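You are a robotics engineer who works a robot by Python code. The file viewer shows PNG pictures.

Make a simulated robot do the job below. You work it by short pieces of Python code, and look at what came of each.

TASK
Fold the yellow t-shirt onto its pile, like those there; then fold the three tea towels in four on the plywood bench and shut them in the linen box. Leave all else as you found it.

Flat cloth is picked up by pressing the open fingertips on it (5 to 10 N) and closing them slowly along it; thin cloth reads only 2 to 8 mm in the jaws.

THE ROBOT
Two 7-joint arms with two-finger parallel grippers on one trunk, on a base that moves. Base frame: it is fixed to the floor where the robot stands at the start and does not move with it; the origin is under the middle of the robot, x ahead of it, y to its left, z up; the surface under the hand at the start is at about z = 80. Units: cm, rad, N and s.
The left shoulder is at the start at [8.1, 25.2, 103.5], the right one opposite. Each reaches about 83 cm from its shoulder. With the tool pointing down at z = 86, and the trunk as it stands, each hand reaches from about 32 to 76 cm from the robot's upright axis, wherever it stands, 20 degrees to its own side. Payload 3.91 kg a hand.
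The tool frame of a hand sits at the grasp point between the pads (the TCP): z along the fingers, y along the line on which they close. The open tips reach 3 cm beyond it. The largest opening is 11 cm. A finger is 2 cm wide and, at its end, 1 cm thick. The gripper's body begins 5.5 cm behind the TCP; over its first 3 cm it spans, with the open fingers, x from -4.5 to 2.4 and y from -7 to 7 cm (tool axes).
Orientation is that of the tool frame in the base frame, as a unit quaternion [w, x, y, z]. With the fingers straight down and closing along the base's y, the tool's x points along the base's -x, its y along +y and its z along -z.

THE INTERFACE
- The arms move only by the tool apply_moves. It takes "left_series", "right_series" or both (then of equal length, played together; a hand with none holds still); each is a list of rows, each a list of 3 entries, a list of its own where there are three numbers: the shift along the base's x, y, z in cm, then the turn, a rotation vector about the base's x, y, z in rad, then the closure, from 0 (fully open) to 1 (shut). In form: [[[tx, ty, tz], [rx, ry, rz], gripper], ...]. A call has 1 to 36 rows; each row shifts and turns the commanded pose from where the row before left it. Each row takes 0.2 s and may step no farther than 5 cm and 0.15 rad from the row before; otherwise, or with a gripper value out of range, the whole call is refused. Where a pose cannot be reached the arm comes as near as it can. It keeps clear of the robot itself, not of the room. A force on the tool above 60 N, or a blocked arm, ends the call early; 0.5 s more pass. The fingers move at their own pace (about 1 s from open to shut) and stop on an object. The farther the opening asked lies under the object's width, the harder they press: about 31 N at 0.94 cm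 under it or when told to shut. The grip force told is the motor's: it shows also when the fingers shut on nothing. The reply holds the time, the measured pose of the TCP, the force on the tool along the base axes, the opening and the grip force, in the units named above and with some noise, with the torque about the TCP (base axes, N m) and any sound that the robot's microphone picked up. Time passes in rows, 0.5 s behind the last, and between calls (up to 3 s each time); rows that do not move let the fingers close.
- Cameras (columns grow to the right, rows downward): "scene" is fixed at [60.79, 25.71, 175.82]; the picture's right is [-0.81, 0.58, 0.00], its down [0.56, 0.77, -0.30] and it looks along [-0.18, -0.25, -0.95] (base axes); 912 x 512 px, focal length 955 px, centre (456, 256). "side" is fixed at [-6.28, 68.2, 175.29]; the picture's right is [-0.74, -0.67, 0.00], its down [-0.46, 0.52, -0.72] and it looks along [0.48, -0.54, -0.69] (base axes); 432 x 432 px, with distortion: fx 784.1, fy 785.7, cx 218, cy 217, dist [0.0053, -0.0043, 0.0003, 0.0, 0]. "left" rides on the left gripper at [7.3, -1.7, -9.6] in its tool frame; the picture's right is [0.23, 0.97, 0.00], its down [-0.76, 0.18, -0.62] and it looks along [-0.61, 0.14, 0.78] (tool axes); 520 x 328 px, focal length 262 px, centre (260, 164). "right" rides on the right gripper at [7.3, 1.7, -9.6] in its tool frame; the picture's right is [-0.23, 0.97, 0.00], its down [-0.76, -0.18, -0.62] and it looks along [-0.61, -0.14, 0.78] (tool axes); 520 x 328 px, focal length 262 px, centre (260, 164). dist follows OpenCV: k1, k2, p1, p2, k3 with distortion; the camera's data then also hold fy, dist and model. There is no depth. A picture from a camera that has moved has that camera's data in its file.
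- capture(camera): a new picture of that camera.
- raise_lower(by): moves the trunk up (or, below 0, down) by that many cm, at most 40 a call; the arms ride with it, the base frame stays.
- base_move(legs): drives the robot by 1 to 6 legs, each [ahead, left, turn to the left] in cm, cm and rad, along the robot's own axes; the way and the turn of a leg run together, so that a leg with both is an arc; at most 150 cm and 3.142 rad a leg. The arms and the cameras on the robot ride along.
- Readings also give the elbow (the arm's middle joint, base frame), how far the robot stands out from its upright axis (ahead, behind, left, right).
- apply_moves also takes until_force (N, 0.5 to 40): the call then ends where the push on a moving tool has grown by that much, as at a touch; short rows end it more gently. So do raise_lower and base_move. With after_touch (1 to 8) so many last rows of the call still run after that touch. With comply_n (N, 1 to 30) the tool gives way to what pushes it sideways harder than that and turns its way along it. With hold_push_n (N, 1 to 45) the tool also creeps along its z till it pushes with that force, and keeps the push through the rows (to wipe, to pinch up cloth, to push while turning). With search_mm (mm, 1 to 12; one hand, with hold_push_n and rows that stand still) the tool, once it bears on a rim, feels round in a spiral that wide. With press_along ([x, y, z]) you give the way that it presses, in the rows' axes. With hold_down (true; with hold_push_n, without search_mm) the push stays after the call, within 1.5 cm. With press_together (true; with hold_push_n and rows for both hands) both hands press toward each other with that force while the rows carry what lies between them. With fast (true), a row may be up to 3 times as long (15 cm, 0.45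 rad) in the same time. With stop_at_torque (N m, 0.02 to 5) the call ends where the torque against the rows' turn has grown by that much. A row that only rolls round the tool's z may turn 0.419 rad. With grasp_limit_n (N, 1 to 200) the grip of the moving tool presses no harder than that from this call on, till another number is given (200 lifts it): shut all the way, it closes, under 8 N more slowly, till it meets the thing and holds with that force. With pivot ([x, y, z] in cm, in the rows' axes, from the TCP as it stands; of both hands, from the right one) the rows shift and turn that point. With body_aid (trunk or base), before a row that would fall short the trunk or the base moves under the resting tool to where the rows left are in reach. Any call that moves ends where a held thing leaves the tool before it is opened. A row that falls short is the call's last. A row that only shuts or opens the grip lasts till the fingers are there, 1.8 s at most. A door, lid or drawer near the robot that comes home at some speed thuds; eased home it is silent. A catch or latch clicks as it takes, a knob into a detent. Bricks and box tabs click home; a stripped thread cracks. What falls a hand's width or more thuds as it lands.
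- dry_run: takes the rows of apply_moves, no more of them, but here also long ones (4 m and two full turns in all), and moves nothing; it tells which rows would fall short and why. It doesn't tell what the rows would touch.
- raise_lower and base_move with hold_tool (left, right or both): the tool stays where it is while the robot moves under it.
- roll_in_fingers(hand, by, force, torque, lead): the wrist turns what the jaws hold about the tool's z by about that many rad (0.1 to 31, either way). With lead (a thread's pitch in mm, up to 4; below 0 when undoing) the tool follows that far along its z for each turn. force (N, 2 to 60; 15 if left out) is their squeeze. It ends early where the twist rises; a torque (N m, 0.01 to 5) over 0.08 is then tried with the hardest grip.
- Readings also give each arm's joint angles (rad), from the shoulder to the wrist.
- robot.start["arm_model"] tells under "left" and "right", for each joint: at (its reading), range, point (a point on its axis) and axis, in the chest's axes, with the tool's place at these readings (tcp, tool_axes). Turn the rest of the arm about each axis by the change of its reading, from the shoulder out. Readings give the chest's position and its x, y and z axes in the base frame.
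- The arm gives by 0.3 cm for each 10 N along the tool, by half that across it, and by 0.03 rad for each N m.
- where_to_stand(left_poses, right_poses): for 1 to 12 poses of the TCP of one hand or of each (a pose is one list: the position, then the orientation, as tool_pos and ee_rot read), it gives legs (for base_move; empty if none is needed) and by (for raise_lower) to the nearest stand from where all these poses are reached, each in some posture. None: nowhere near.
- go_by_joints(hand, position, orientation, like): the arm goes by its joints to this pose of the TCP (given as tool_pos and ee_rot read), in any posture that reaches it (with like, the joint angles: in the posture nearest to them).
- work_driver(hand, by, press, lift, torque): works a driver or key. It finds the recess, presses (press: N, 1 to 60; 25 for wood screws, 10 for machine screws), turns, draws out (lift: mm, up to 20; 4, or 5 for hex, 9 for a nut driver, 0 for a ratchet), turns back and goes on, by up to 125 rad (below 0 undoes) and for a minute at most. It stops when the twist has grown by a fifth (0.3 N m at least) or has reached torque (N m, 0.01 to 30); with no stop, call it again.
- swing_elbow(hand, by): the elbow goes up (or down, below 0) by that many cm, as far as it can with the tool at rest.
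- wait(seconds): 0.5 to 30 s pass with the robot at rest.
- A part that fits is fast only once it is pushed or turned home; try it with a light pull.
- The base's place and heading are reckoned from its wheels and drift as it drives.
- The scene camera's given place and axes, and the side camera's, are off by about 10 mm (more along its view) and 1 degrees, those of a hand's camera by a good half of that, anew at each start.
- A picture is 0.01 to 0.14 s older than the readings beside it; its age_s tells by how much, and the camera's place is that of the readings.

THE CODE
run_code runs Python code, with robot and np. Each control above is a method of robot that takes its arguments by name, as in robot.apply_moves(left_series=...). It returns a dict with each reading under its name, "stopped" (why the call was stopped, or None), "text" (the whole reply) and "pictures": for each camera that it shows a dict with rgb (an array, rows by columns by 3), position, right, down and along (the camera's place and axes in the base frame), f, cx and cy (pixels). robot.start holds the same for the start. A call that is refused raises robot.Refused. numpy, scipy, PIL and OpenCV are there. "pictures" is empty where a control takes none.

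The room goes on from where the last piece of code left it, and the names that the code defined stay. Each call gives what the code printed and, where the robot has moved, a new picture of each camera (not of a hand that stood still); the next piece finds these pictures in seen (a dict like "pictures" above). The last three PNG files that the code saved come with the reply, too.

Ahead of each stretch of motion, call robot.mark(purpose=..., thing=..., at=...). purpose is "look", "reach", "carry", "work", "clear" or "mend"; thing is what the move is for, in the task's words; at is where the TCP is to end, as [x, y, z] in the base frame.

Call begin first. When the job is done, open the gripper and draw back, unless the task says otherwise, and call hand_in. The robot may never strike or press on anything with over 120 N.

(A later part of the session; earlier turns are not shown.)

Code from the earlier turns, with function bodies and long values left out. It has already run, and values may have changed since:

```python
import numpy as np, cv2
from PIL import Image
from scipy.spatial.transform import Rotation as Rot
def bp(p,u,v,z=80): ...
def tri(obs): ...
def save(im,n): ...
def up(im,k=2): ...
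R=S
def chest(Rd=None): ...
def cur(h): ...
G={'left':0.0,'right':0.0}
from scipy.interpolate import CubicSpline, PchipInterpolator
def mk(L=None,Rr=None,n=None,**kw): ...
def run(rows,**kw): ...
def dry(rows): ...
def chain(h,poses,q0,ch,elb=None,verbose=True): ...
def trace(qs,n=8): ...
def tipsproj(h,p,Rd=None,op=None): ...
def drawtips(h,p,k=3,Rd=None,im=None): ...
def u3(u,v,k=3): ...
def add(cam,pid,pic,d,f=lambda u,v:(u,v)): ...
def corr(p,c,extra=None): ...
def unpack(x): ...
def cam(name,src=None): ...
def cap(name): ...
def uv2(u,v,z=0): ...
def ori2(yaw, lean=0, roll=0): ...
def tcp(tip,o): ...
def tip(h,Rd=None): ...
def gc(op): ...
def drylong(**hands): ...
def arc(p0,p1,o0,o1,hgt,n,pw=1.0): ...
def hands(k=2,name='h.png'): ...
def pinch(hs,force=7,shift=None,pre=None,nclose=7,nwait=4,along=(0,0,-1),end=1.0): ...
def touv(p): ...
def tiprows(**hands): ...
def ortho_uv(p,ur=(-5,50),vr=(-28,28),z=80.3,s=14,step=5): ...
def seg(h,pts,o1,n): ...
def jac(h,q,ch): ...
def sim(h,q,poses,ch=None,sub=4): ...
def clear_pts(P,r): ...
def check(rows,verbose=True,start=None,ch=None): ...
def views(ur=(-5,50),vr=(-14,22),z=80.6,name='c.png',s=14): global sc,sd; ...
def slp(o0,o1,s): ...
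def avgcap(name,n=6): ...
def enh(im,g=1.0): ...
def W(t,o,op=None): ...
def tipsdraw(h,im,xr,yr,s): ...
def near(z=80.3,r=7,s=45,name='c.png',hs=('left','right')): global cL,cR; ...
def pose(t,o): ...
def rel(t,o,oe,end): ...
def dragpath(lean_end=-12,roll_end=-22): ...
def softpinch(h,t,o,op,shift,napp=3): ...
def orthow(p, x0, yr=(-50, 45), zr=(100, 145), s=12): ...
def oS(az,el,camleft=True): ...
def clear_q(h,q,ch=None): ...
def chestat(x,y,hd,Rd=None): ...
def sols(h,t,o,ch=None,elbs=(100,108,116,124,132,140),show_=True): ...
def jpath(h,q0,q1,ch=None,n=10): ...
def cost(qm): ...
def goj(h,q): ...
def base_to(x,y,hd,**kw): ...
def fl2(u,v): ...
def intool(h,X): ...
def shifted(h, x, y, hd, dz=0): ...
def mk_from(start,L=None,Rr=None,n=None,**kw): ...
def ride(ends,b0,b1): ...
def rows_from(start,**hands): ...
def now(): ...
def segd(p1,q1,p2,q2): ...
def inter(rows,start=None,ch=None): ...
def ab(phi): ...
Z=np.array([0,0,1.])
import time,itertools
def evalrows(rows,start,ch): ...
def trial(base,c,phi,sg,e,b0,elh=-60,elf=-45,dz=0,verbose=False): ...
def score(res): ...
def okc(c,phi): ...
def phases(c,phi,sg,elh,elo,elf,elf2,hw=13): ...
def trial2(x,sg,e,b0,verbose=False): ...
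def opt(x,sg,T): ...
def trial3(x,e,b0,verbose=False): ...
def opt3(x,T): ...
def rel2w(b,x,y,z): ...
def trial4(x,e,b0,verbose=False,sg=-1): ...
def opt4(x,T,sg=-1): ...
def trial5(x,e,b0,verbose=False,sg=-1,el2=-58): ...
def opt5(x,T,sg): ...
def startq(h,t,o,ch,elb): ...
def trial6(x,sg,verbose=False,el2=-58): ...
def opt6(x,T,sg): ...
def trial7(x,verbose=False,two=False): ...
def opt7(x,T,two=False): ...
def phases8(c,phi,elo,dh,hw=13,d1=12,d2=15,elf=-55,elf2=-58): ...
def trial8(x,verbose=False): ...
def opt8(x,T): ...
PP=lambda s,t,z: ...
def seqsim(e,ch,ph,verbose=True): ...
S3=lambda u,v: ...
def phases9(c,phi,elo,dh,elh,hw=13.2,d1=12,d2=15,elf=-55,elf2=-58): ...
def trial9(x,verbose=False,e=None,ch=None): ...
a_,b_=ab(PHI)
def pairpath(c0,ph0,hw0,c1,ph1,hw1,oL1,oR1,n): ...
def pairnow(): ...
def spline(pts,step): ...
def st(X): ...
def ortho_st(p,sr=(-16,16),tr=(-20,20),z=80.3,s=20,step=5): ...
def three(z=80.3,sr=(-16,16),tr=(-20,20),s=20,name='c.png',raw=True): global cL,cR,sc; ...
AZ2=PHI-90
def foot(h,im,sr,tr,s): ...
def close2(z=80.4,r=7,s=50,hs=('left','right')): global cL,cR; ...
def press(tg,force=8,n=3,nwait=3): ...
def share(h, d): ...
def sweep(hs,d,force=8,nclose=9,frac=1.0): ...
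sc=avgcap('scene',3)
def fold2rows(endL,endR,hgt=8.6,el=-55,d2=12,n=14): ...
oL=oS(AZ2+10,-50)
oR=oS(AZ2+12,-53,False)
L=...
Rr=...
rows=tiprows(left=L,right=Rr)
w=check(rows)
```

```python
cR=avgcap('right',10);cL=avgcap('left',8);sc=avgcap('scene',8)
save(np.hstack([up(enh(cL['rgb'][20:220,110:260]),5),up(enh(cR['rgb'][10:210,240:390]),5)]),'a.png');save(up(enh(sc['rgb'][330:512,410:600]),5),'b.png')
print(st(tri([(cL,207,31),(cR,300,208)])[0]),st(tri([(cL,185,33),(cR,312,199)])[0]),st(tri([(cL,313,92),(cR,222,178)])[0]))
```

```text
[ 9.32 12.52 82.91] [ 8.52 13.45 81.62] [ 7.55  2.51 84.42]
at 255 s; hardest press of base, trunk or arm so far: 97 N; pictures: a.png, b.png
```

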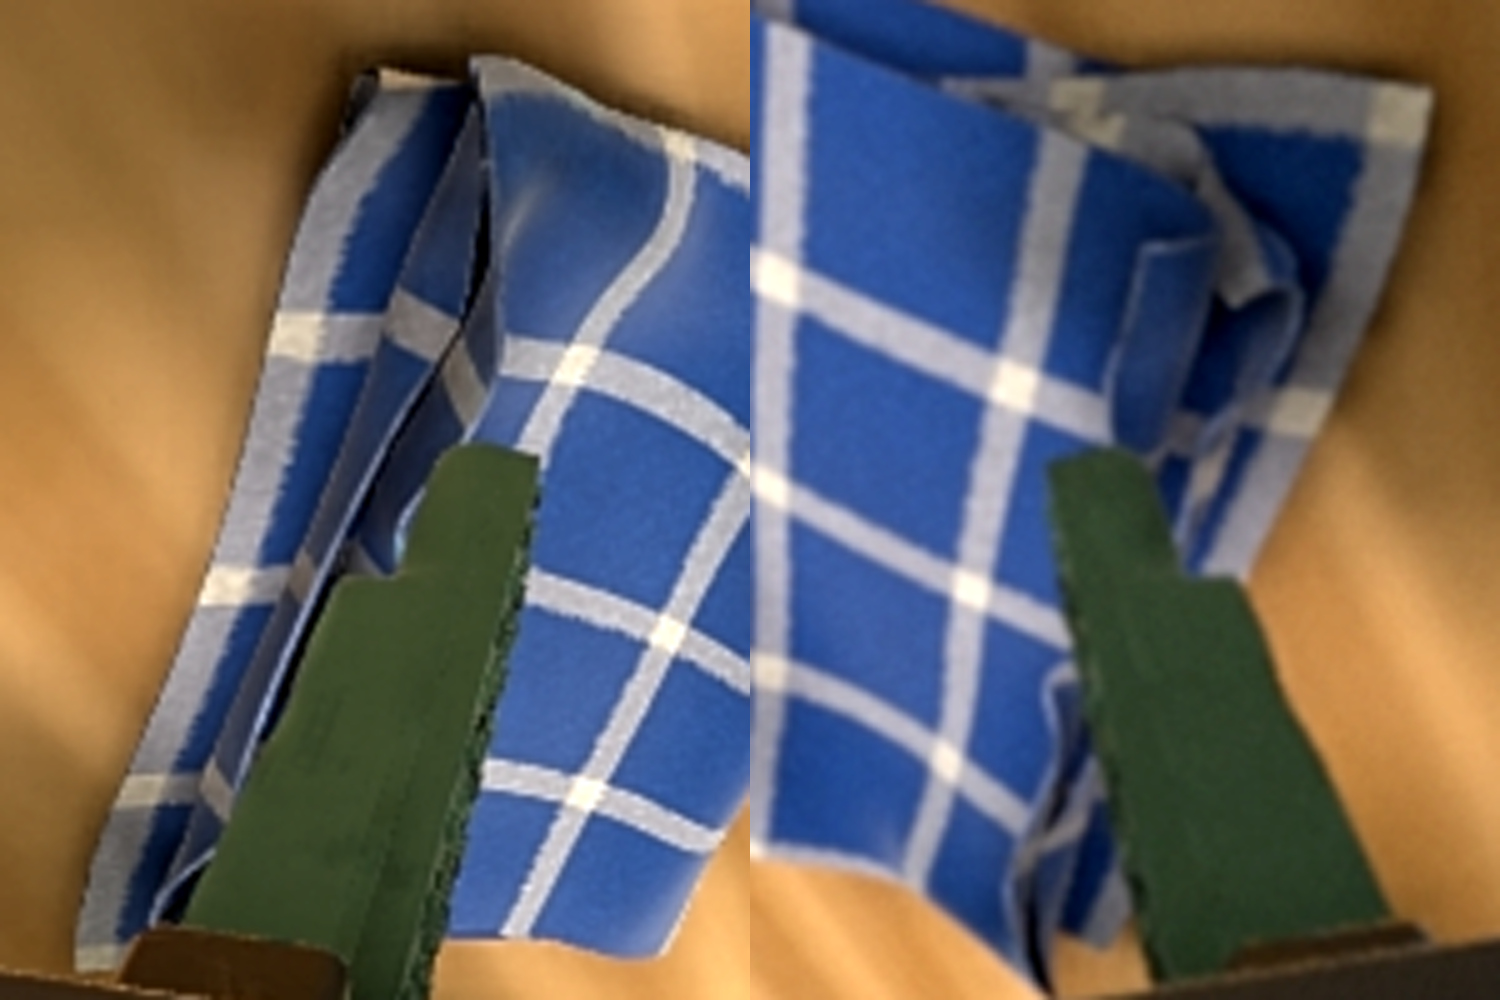

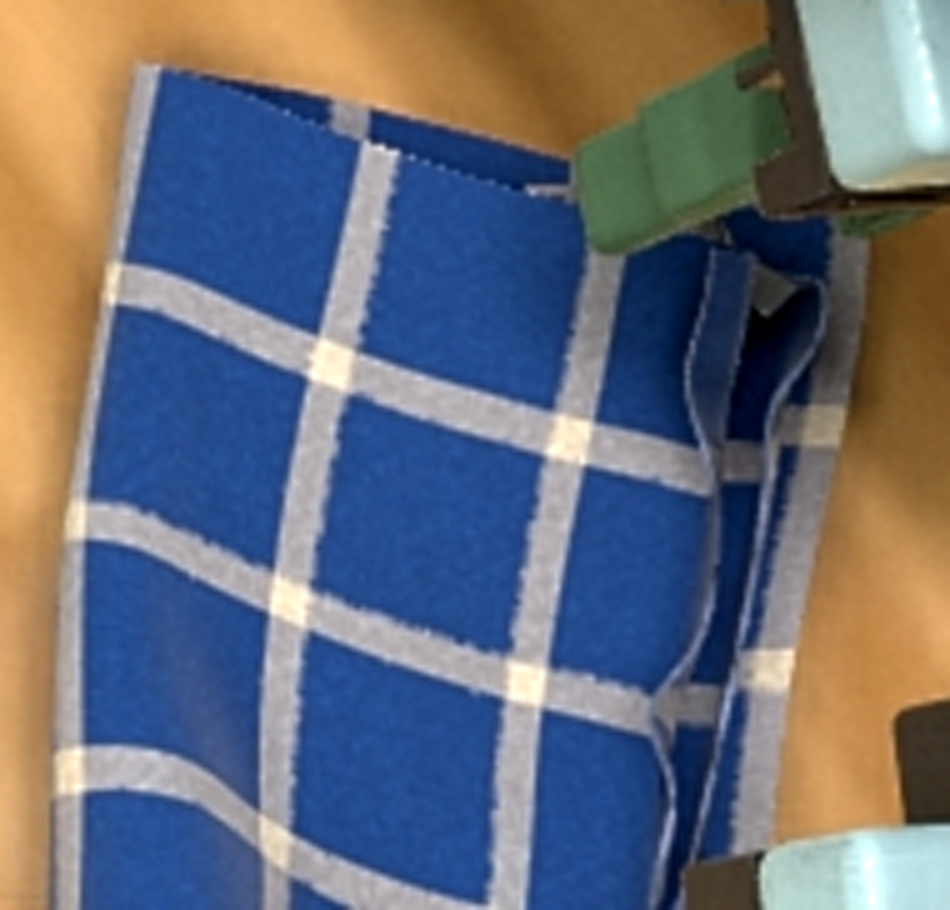

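```python
oL=oS(AZ2,-93.5);oR=oS(AZ2,-93.5,False)
rows=mk(L=[W(PP(5.6,9.3,86),slp(cur('left')[1],oL,.8),0.4),W(PP(5.4,9.2,82.8),oL,0.3)],Rr=[W(PP(-7.7,9.8,86.3),slp(cur('right')[1],oR,.8),0.4),W(PP(-7.6,9.8,82.6),oR,0.3)],step=2.5,rstep=0.11)
w=check(rows);inter(rows)
def spread(hs,d,op,force=4,n=6,pre=3):
    rows={}
    for h in hs:
        op0=R[h+'_opening'];g0=G[h];s=np.array(d)*(op-op0)/2/n
        rows[h+'_series']=[[[0,0,0],[0,0,0],g0]]*pre+[[list(map(float,s)),[0,0,0],float(g0+(gc(op)-g0)*(i+1)/n)] for i in range(n)]+[[[0,0,0],[0,0,0],gc(op)]]
    return run(rows,hold_push_n=force,press_along=[0,0,-1])
if w>1.5 and dry(rows):
    robot.mark(purpose='mend',thing='blue tea towel',at=list(map(float,PP(-7.6,12,84))))
    run(rows);print(R['stopped'],R['left_joint angles'],R['right_joint angles'])
    close2(z=81)
```

```text
left clear {'Lwall': (4.7, 'elb')} elbow end [ 58.8   51.09 119.97] zmin 120.0 maxerr 0.0 q [ 1.67  0.62 -2.09  1.98  1.29 -1.11 -0.52]
right clear {} elbow end [ 39.   -13.61 112.96] zmin 113.0 maxerr 0.0 q [ 1.45  0.08 -1.86  1.75  1.24 -1.3   0.57]
arm-arm: fore-fore 13.0 fore-hand 13.0 hand-hand 13.0
7 rows: every row is in reach
None [1.665, 0.621, -2.082, 1.976, 1.293, -1.126, -0.525] [1.438, 0.086, -1.854, 1.745, 1.237, -1.306, 0.557]
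at 257 s; hardest press of base, trunk or arm so far: 97 N; pictures: scene, right, left, side, c.png, h.png
```

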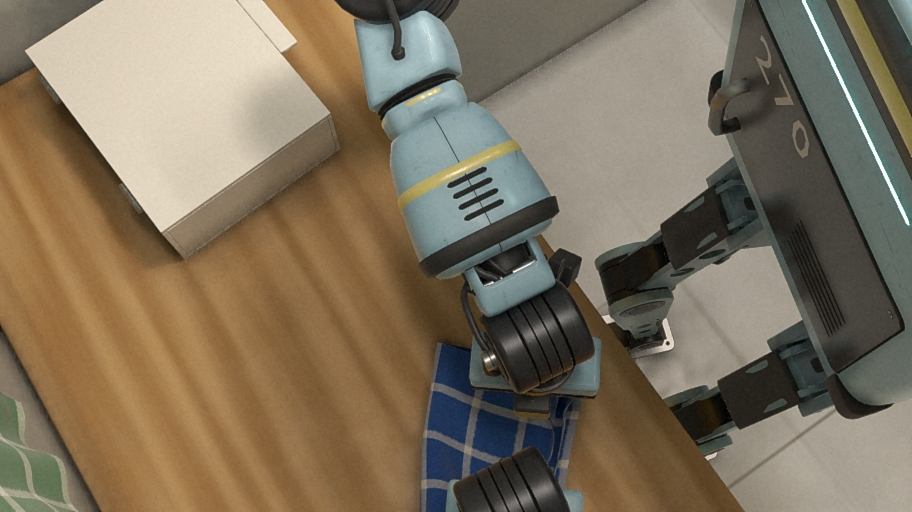

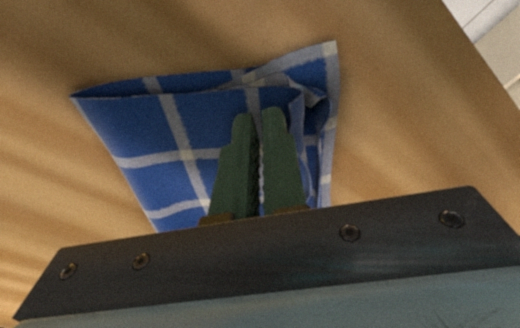

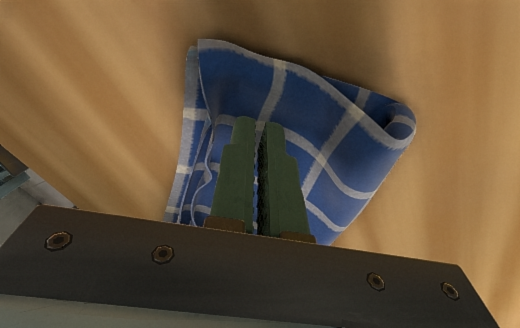

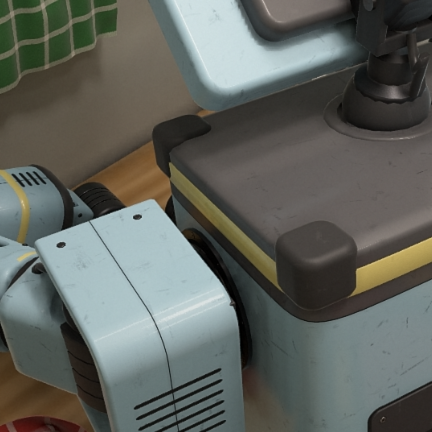

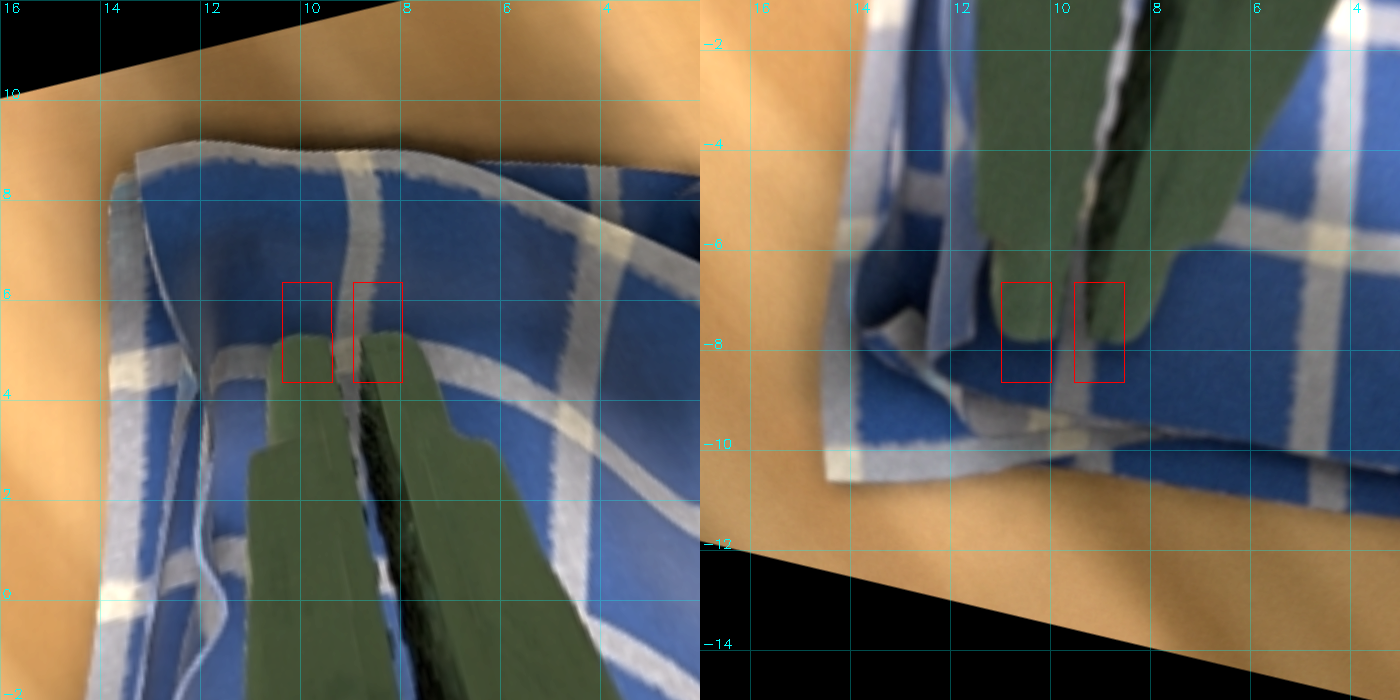

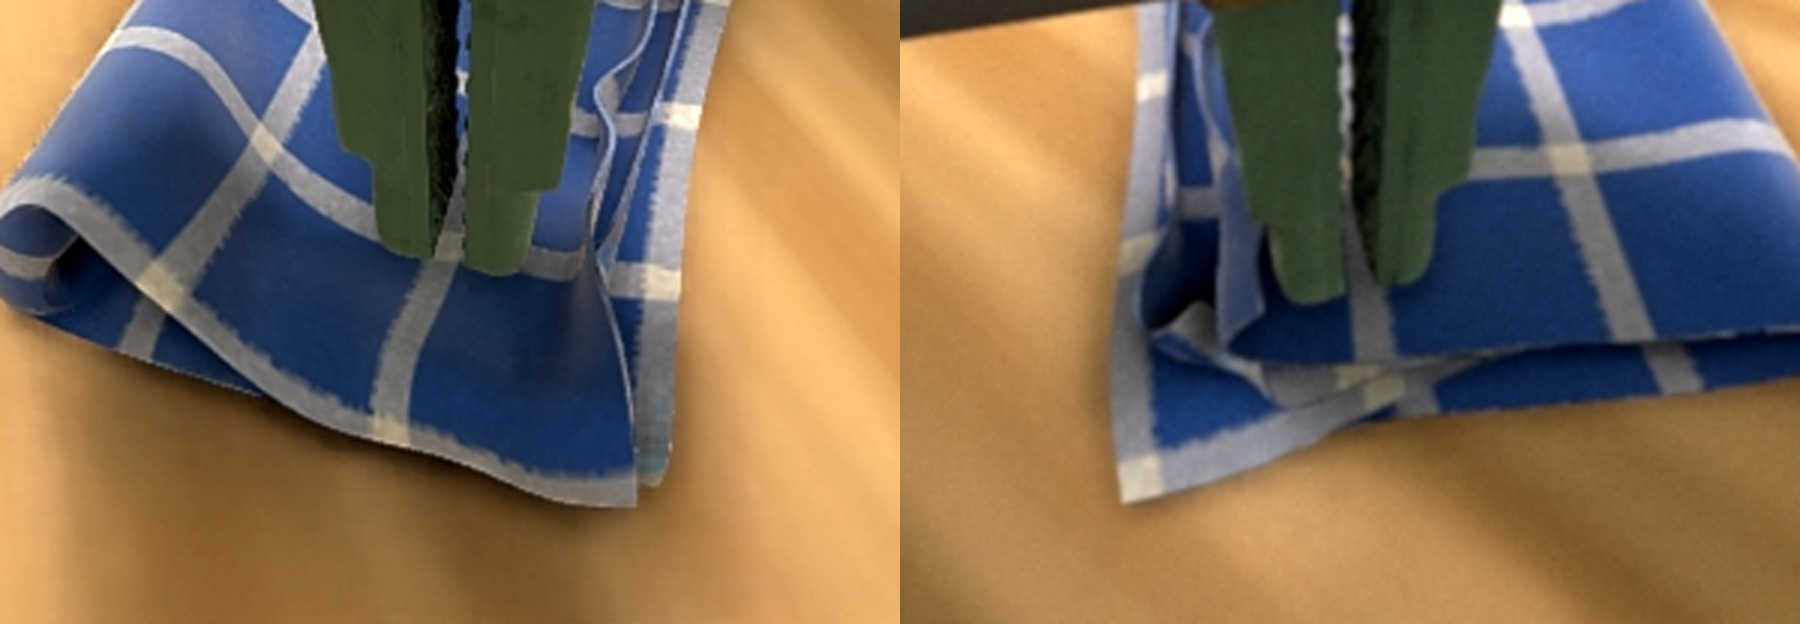

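```python
spread(['left','right'],b_,4.6,force=5,n=6,pre=5)
print(R['stopped'],st(tip('left')),st(tip('right')),R['left_force'],R['right_force'])
close2(z=81)
rows=tiprows(**{h:[(tip(h)+Z*z,cur(h)[1]) for z in(1.5,3.5,5)] for h in('left','right')})
im1=np.array(Image.open('h.png'))
run(rows);close2(z=81);save(np.vstack([im1,np.array(Image.open('h.png'))]),'h.png')
```

```text
None [ 5.33 11.26 80.62] [-7.59 11.72 80.77] [0.1, 0.1, 0.0] [0.9, -1.0, 4.8]
at 261 s; hardest press of base, trunk or arm so far: 97 N; pictures: scene, right, left, side, c.png, h.png
```

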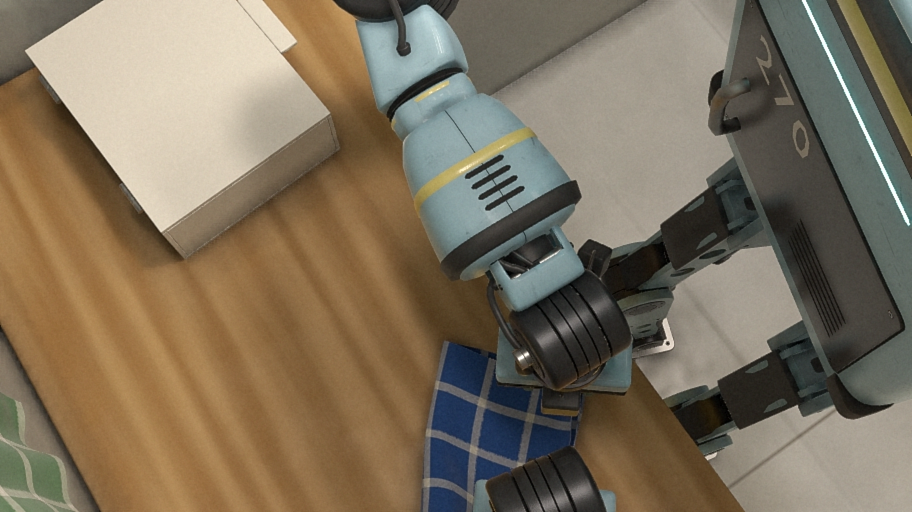

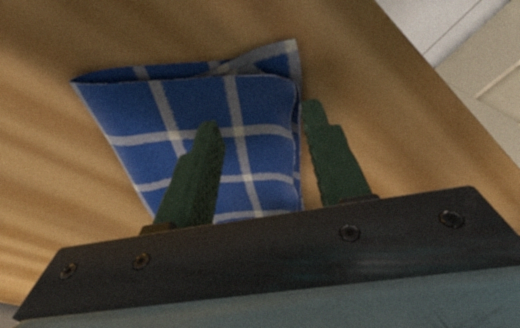

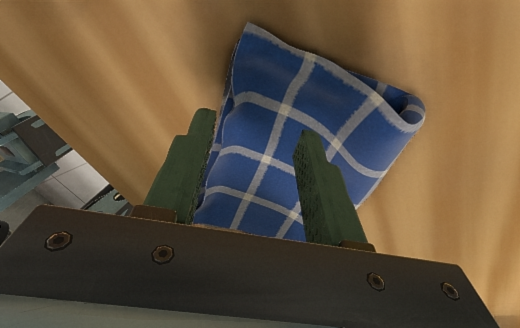

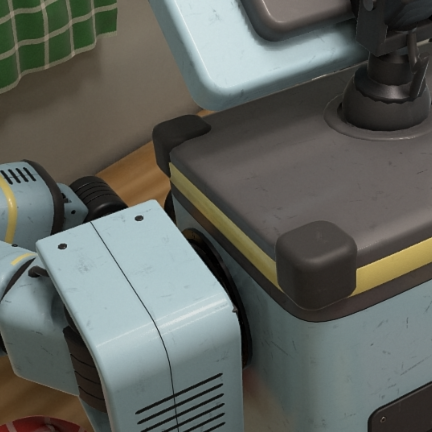

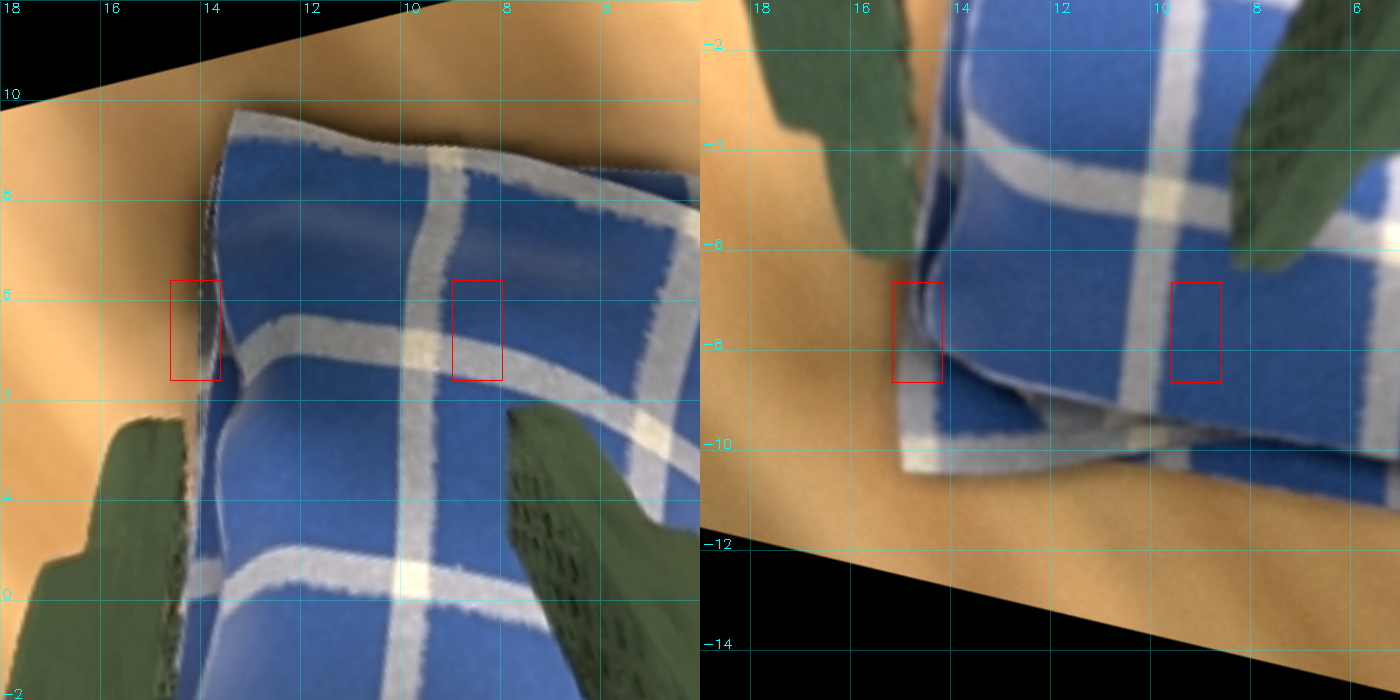

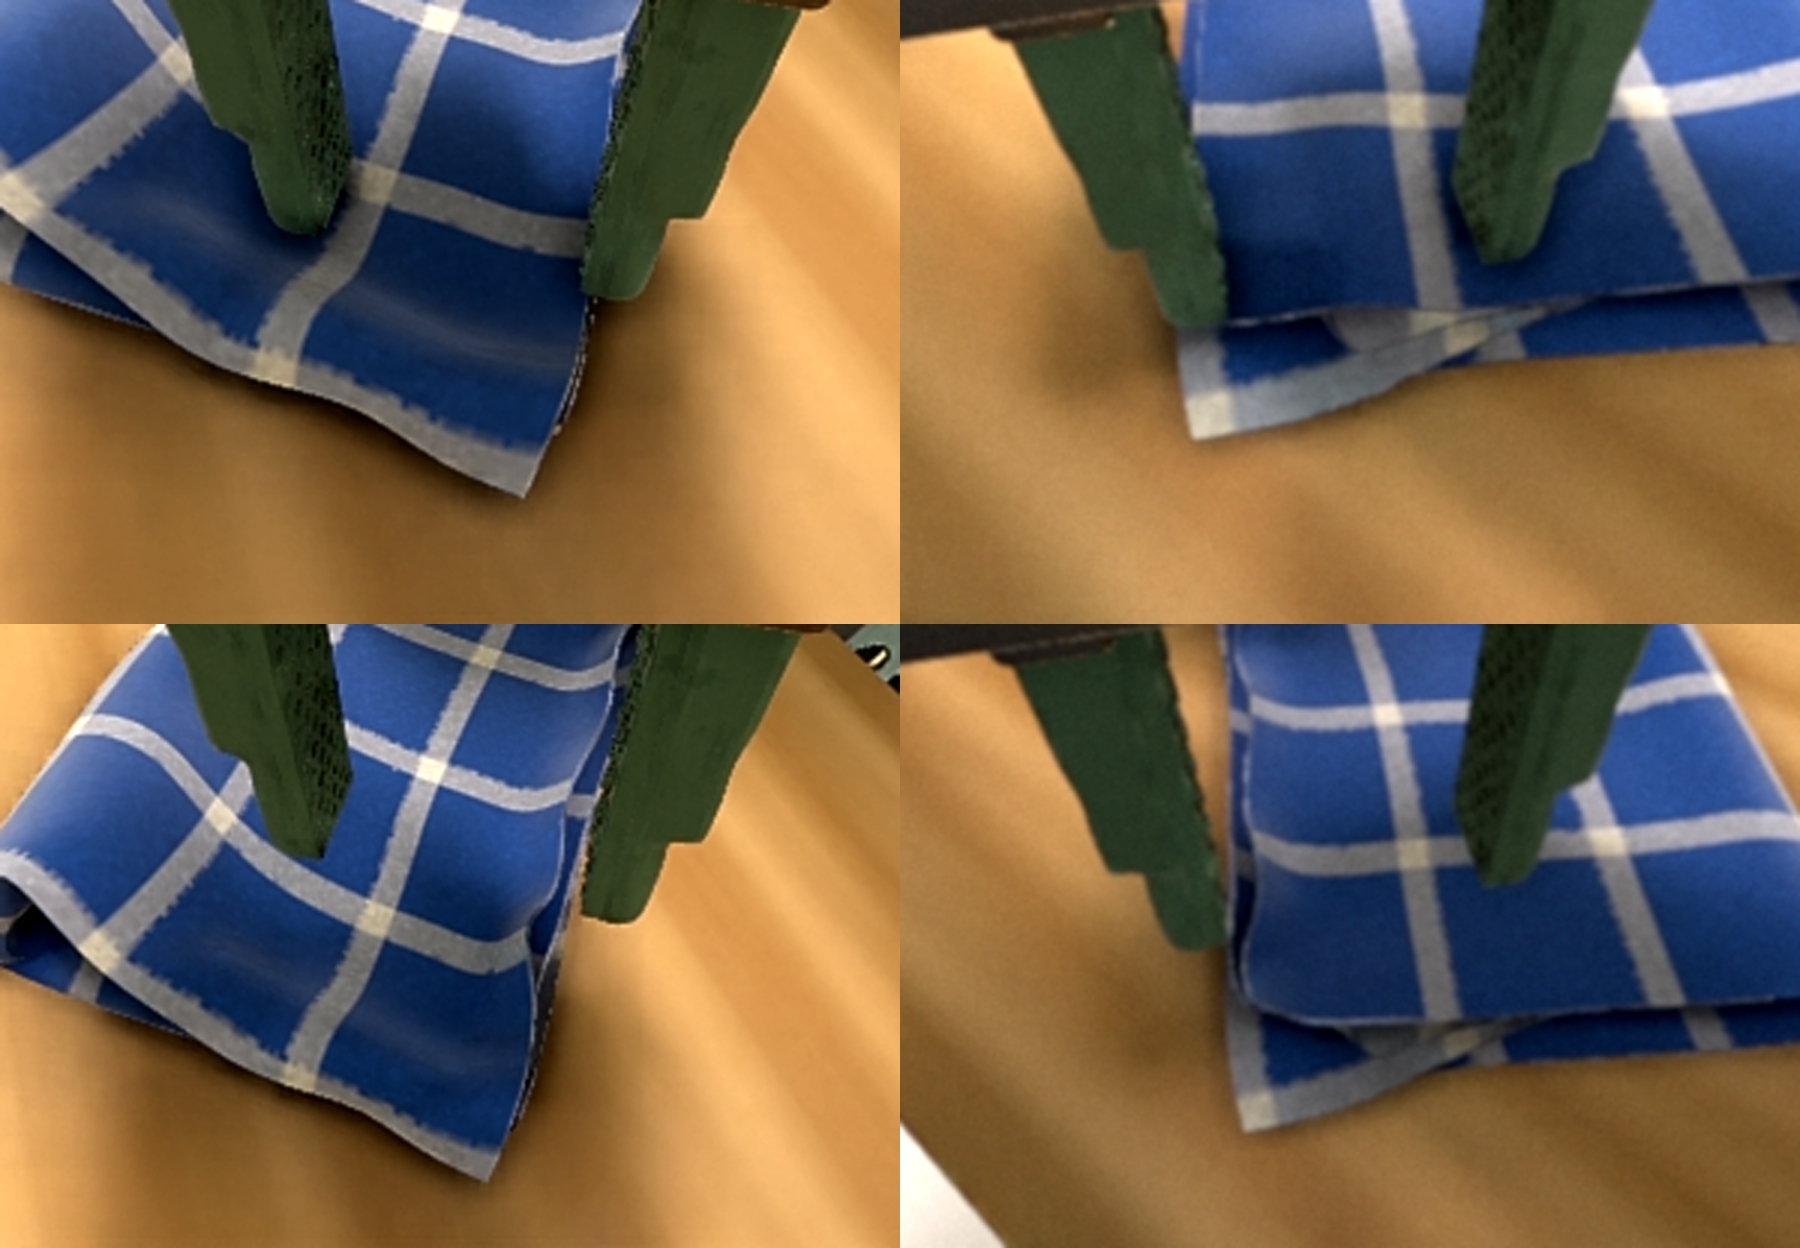

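```python
sc=avgcap('scene',8)
save(up(enh(sc['rgb'][0:280,0:380]),4),'a.png')
for n,(u,v,z) in dict(BLb=(186,259,80),FLb=(339,149,80),BLt=(162,232,88.9),FLt=(331,114,88.9),BRt=(26,50,88.9),tab1=(297,42,88.7),tab0=(281,53,88.7),tabE=(262,0,88.7),h1=(120,184,88.6),h2=(137,212,88.6)).items(): print(n,np.round(bp(sc,u,v,z),2))
```

```text
BLb [ 66.05 -16.56  80.  ]
FLb [ 45.88 -17.63  80.  ]
BLt [ 66.02 -16.39  88.9 ]
FLt [ 45.76 -17.3   88.9 ]
BRt [ 67.29 -42.01  88.9 ]
tab1 [ 44.01 -26.38  88.7 ]
tab0 [ 46.06 -26.27  88.7 ]
tabE [ 44.27 -32.79  88.7 ]
h1 [ 66.85 -23.35  88.6 ]
h2 [ 66.97 -19.78  88.6 ]
at 261 s; hardest press of base, trunk or arm so far: 97 N; pictures: a.png
```

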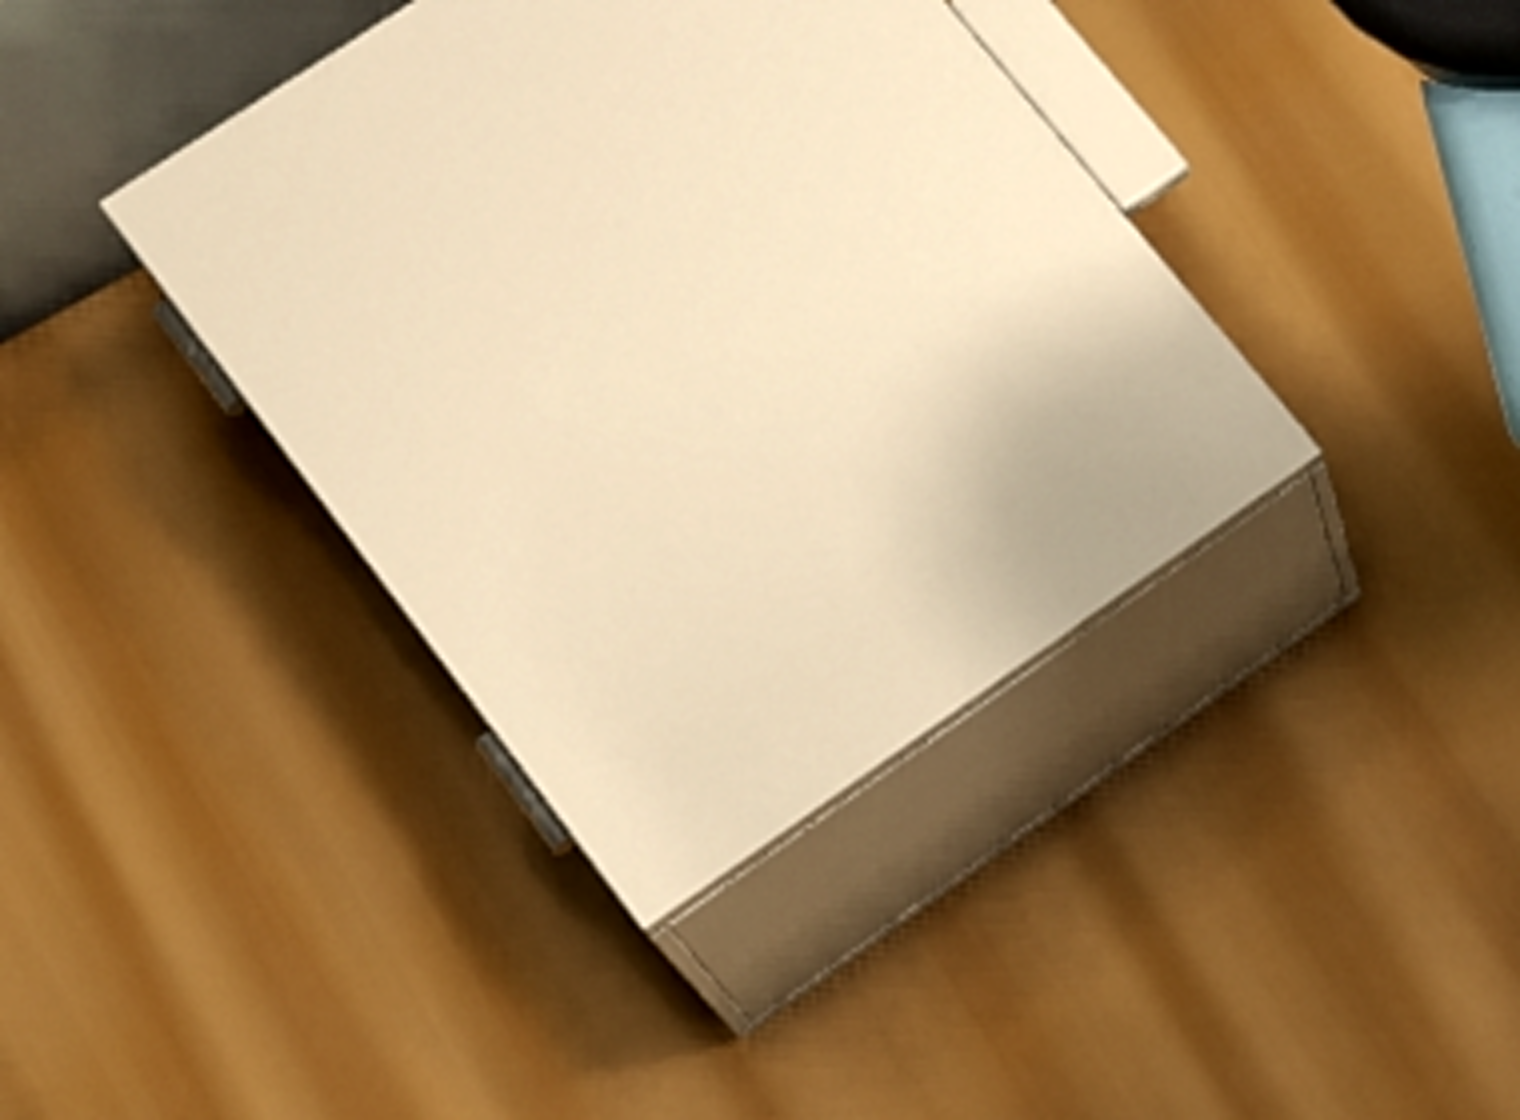

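```python
BU=np.array([-0.9988,-0.048,0]);BV=np.array([0.048,-0.9988,0]);HG=np.array([66.02,-16.39,88.2])-0.35*BU   # hinge axis, left end
def lidpt(r,v,th,nn=0.35):
    t=np.radians(th);d=BU*np.cos(t)+Z*np.sin(t);n=-BU*np.sin(t)+Z*np.cos(t)
    return HG+BV*v+d*r+n*nn
RT=22.7
print(lidpt(RT,12.8,0),lidpt(RT,12.8,100))
def lidws(ths,az0=-12,az1=-20,op=2.2,v=11.5):
    out=[]
    for th in ths:
        dl=np.interp(th,[0,60,110],[22,-8,-35]);o=oS(np.interp(th,[0,110],[az0,az1]),-th-dl,False)
        dep=np.interp(th,[0,12,110],[1.3,2.2,2.2])
        out.append((lidpt(RT-dep*0.5,v,th)+o.as_matrix()[:,2]*dep*0.5,o,gc(op)))
    return out
e=now();ch=chest()
for az0 in(-5,-20):
    w0=lidws([0],az0)[0];zt=w0[1].as_matrix()[:,2]
    r=mk(L=[W([56,32,96],oS(-25,-55)),W([64,31,106],oS(-10,15),4.5)],Rr=[W([46,5,96],oS(-30,-70,False)),W([41,-18,96],oS(az0-10,-35,False),2.6),W(w0[0]-3.5*zt,w0[1],2.6)],step=4,rstep=.13)
    check(r);inter(r);e2=check.ends
    r2=rows_from(e2,right=lidws(np.arange(0,111,5),az0));check(r2,start=e2)
```

```text
[ 44.31 -30.25  88.55] [ 71.27 -28.95 110.49]
left clear {'Lwall': (2.0, 'elb')} elbow end [ 54.38  59.6  114.6 ] zmin 114.6 maxerr 7.4 q [ 1.42  0.87 -2.19  2.33 -0.97 -1.97  0.34]
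right clear {'Rwall': (-0.8, 'elb')} elbow end [  4.53 -36.13 121.61] zmin 115.3 maxerr 4.4 q [ 1.73  1.42 -2.52  2.08 -1.08 -0.71  0.84]
arm-arm: fore-fore 14.6 fore-hand 14.6 hand-hand 14.6
right clear {'Rwall': (-0.9, 'elb'), 'back': (4.1, 'body'), 'bench': (5.0, 'body'), 'rail': (2.6, 'wr')} elbow end [ 40.39 -15.23 126.83] zmin 121.1 maxerr 0.1 q [ 1.9   0.1  -2.18  0.22  2.15 -1.31 -1.48]
left clear {'Lwall': (2.0, 'elb')} elbow end [ 54.38  59.6  114.6 ] zmin 114.6 maxerr 7.4 q [ 1.42  0.87 -2.19  2.33 -0.97 -1.97  0.34]
right clear {'Rwall': (-0.8, 'elb')} elbow end [  9.36 -36.39 120.74] zmin 115.3 maxerr 3.8 q [ 1.67  1.27 -2.53  2.18 -0.72 -1.11  0.69]
arm-arm: fore-fore 14.6 fore-hand 14.6 hand-hand 14.6
right clear {'Rwall': (-0.9, 'elb'), 'back': (4.1, 'body'), 'bench': (5.0, 'body'), 'rail': (2.6, 'wr')} elbow end [ 40.39 -15.23 126.82] zmin 120.3 maxerr 0.1 q [ 1.9   0.1  -2.16  0.22  2.14 -1.31 -1.48]
at 261 s; hardest press of base, trunk or arm so far: 97 N; pictures: none, as the robot has not moved
```

```python
def forkori(th,az,el):
    # fingers along (az,el); closing direction as near as possible to the lid's normal
    z=np.array([np.cos(np.radians(el))*np.cos(np.radians(az)),np.cos(np.radians(el))*np.sin(np.radians(az)),np.sin(np.radians(el))])
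    t=np.radians(th);n=-BU*np.sin(t)+Z*np.cos(t);y=-(n-z*(n@z));y/=np.linalg.norm(y)
    return Rot.from_matrix(np.stack([np.cross(y,z),y,z],1)),np.degrees(np.arcsin(n@z))
def lidws(ths,az0,el0,az1,el1,op=2.4,v=10.8):
    out=[]
    for th in ths:
        o,dl=forkori(th,np.interp(th,[0,105],[az0,az1]),np.interp(th,[0,105],[el0,el1]))
        dep=np.interp(th,[0,12,110],[1.3,2.0,2.0])
        out.append((lidpt(RT-0.9,v,th)+o.as_matrix()[:,2]*dep*0.5,o,gc(op)))
    return out
for az0,el0,az1,el1 in[(-45,-25,-45,-45),(-55,-25,-55,-35),(-50,-35,-50,-45),(-35,-35,-35,-55)]:
    w0=lidws([0],az0,el0,az1,el1)[0];zt=w0[1].as_matrix()[:,2];print(az0,el0,az1,el1,[round(forkori(th,np.interp(th,[0,105],[az0,az1]),np.interp(th,[0,105],[el0,el1]))[1]) for th in(0,30,60,90,105)])
    r=mk(Rr=[W([46,3,96],oS(-45,-65,False)),W(w0[0]-4*zt,w0[1],2.6)],step=4,rstep=.13)
    check(r);e2={**now(),**check.ends}
    r2=rows_from(e2,right=lidws(np.arange(0,106,5),az0,el0,az1,el1));check(r2,start=e2)
```

```text
-45 -25 -45 -45 [-25, -9, 10, 30, 40]
right clear {'Rwall': (2.4, 'elb')} elbow end [ 22.38 -33.65 120.23] zmin 115.5 maxerr 0.0 q [ 1.7   0.87 -2.52  2.25 -0.12 -1.7   0.86]
right clear {'Rwall': (1.5, 'elb'), 'bench': (5.5, 'body'), 'box': (4.1, 'body')} elbow end [ 34.47 -21.82 136.06] zmin 120.3 maxerr 0.0 q [ 2.21  0.34 -2.41  1.3   1.31 -0.9  -1.19]
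-55 -25 -55 -35 [-25, -10, 8, 26, 35]
right clear {'Rwall': (5.2, 'elb'), 'box': (4.8, 'body')} elbow end [ 27.4  -31.04 120.76] zmin 115.5 maxerr 0.0 q [ 1.73  0.7  -2.52  2.2   0.16 -1.82  1.03]
right clear {'Rwall': (3.8, 'elb'), 'bench': (5.5, 'body'), 'box': (2.3, 'body')} elbow end [ 36.42 -19.22 135.54] zmin 120.9 maxerr 0.0 q [ 2.19  0.24 -2.46  1.3   1.14 -1.05 -1.13]
-50 -35 -50 -45 [-35, -17, 4, 26, 37]
right clear {'Rwall': (2.1, 'elb'), 'box': (5.8, 'body')} elbow end [ 22.26 -33.94 122.92] zmin 115.5 maxerr 0.0 q [ 1.81  0.89 -2.48  2.28  0.16 -1.58  0.83]
right clear {'Rwall': (2.0, 'elb'), 'box': (3.5, 'body')} elbow end [ 35.27 -20.89 135.74] zmin 122.4 maxerr 0.0 q [ 2.2   0.3  -2.4   1.25  1.34 -0.96 -1.22]
-35 -35 -35 -55 [-35, -15, 6, 29, 41]
right clear {'Rwall': (-0.2, 'elb')} elbow end [ 15.09 -36.05 122.9 ] zmin 115.5 maxerr 0.0 q [ 1.83  1.11 -2.53  2.32 -0.12 -1.31  0.6 ]
right clear {'Rwall': (-0.1, 'elb')} elbow end [ 33.67 -23.21 135.44] zmin 122.3 maxerr 0.0 q [ 2.2   0.39 -2.34  1.2   1.61 -0.85 -1.35]
at 261 s; hardest press of base, trunk or arm so far: 97 N; pictures: none, as the robot has not moved
```

```python
def handpts(h,op):
    P=[]
    for x in np.linspace(-4.5,2.4,5):
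        for y in np.linspace(-7,7,9):
            for z in(-8.5,-11.5): P.append((x,y,z))
    for x in np.linspace(-5.5,3,5):
        for y in np.linspace(-5,5,5):
            for z in(-14,-17): P.append((x,y,z))
    c=np.array([7.6,1.7*(1 if h=='right' else -1),-13.5]);P+=[tuple(c+d) for d in itertools.product((-2,2),repeat=3)]
    F=[(x,sg*(op/2+y),z) for sg in(-1,1) for x in(-1,1) for (y,z) in((0,0),(1,0),(0,-2),(1.4,-2),(0,-4),(1.6,-4),(0,-6),(1.8,-6),(2,-8))]
    return np.array(P),np.array(F)
def boxd(X,lo,hi): 
    d=np.maximum(lo-X,X-hi);return np.where((d>0).any(1),np.linalg.norm(np.maximum(d,0),axis=1),d.max(1))
def boxfine(h,t,o,op,th,hollow=False):
    out=[]
    for P in handpts(h,op):
        X=np.array(t)+o.apply(P)-HG;B=np.stack([X@BU,X@BV,X[:,2]],1)
        tt=np.radians(th);d=BU*np.cos(tt)+Z*np.sin(tt);n=-BU*np.sin(tt)+Z*np.cos(tt);Lq=np.stack([X@d,X@BV,X@n],1)
        if hollow: db=min(boxd(B,np.array(l),np.array(u)).min() for l,u in(([.35,0,-8.2],[1.05,25.65,0]),([19.95,0,-8.2],[20.65,25.65,0]),([.35,0,-8.2],[20.65,.7,0]),([.35,24.95,-8.2],[20.65,25.65,0])))
        else: db=boxd(B,np.array([.35,0,-8.2]),np.array([20.65,25.65,0])).min()
        out+=[db,boxd(Lq,np.array([.35,0,0]),np.array([20.65,25.65,.7])).min()]
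    return np.round(out,1)   # body-box, body-lid, finger-box, finger-lid
def lidws(ths,az0=-52,el0=-22,az1=-52,el1=-38,op=2.6,v=11.0):
    out=[]
    for th in ths:
        o,dl=forkori(th,np.interp(th,[0,105],[az0,az1]),np.interp(th,[0,105],[el0,el1]))
        out.append((lidpt(RT-np.interp(th,[0,15,60,105],[0.75,1.3,1.3,1.2]),v,th,np.interp(th,[0,50,105],[0.0,0.35,0.7])),o,gc(op)))
    return out
ths=np.arange(0,116,15)
for th,w in zip(ths,lidws(ths)): print(th,np.round(w[0],1),boxfine('right',w[0],w[1],2.6,th))
for L in([W([55,33,94],oS(-35,-75)),W([60,36,98],oS(-30,-60),4.5)],[W([60,30,96],oS(-30,-60)),W([68,28,100],oS(-25,-30)),W([72,27,106],oS(-15,20),4.5)]):
    r=mk(L=L,step=4,rstep=.13);check(r)
```

```text
0 [ 45.  -28.4  88.2] [2.9 2.7 0.8 0.5]
15 [ 46.3 -28.4  93.8] [4.5 2.8 3.4 0.7]
30 [ 48.5 -28.2  99.1] [8.  3.2 8.6 0.8]
45 [ 52.  -28.1 103.6] [12.2  3.5 13.2  0.9]
60 [ 56.6 -27.9 106.9] [16.2  3.6 16.8  0.9]
75 [ 61.8 -27.6 109. ] [19.2  3.6 19.1  0.7]
90 [ 67.5 -27.3 109.7] [20.9  3.5 20.   0.5]
105 [ 73.1 -27.1 108.8] [21.4  3.  20.   0.3]
left clear {'Lwall': (-6.1, 'elb')} elbow end [ 46.81  70.67 125.13] zmin 122.5 maxerr 1.4 q [ 2.    1.33 -2.14  2.48  0.83 -1.06 -0.4 ]
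left clear {'Lwall': (-1.2, 'elb')} elbow end [ 54.55  58.9  114.02] zmin 114.0 maxerr 0.0 q [ 1.38  0.85 -2.    2.05 -0.97 -1.66  0.47]
at 261 s; hardest press of base, trunk or arm so far: 97 N; pictures: none, as the robot has not moved
```

```python
print(tip('left'),R['left_joint angles'],R['left_elbow'])
for L in([W([62,27,90],oS(-35,-85)),W([70,29,93],oS(-20,-70),4.5)],
         [W([63,26,91],oS(-25,-80)),W([72,25,97],oS(0,-45)),W([73,24.5,106],oS(5,20),4.5)],
         [W([63,26,91],oS(-15,-80)),W([71,25,95],oS(15,-45)),W([72,24.5,106],oS(10,20),4.5)]):
    r=mk(L=L,step=4,rstep=.13);check(r)
```

```text
[52.73 26.75 85.73] [1.707, 0.689, -2.059, 2.105, 1.293, -1.182, -0.482] [58.41, 53.1, 121.21]
left clear {'Lwall': (4.5, 'elb')} elbow end [ 56.    59.67 124.39] zmin 122.0 maxerr 0.0 q [ 1.83  0.91 -1.98  1.98  1.1  -1.08 -0.35]
left clear {} elbow end [ 56.3   50.64 111.  ] zmin 111.0 maxerr 0.0 q [ 1.33  0.59 -1.87  1.88 -0.79 -1.98  0.26]
left clear {} elbow end [ 58.96  37.07 123.5 ] zmin 121.8 maxerr 9.6 q [ 1.82  0.18 -2.55  1.57  0.1  -1.99  0.92]
at 261 s; hardest press of base, trunk or arm so far: 97 N; pictures: none, as the robot has not moved
```

```python
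w0=lidws([0])[0];zt=w0[1].as_matrix()[:,2]
rows=mk(L=[W([63,26,91],oS(-25,-80)),W([72,25.5,97],oS(-5,-45)),W([73,25.5,106],oS(-8,18),4.5)],Rr=[W([47,8,93],oS(-45,-80,False)),W([42,-12,96],oS(-50,-45,False),2.8),W(w0[0]-4.5*zt,w0[1],2.8)],step=3.6,rstep=.13)
w=check(rows);inter(rows)
if w>1.5 and dry(rows):
    robot.mark(purpose='reach',thing='linen box',at=list(map(float,tcp(w0[0],w0[1]))))
    run(rows);print(R['stopped'],R['left_joint angles'],R['right_joint angles'],tip('right'))
    cR=avgcap('right',6);cL=avgcap('left',4);save(up(enh(cR['rgb']),3),'a.png');PG1=cL
```

```text
left clear {} elbow end [ 58.43  51.6  118.62] zmin 118.6 maxerr 0.0 q [ 1.64  0.63 -2.28  2.01 -0.65 -1.94  0.58]
right clear {'Rwall': (4.7, 'elb')} elbow end [ 26.19 -31.51 118.97] zmin 114.7 maxerr 0.0 q [ 1.66  0.73 -2.51  2.22  0.02 -1.88  0.99]
arm-arm: fore-fore 14.8 fore-hand 14.8 hand-hand 14.8
20 rows: every row is in reach
None [1.396, 0.747, -1.972, 2.009, -0.836, -1.773, 0.393] [1.56, 0.815, -2.384, 2.22, -0.065, -1.878, 0.871] [ 42.4  -25.19  89.87]
at 265 s; hardest press of base, trunk or arm so far: 97 N; pictures: scene, right, left, side, a.png
```

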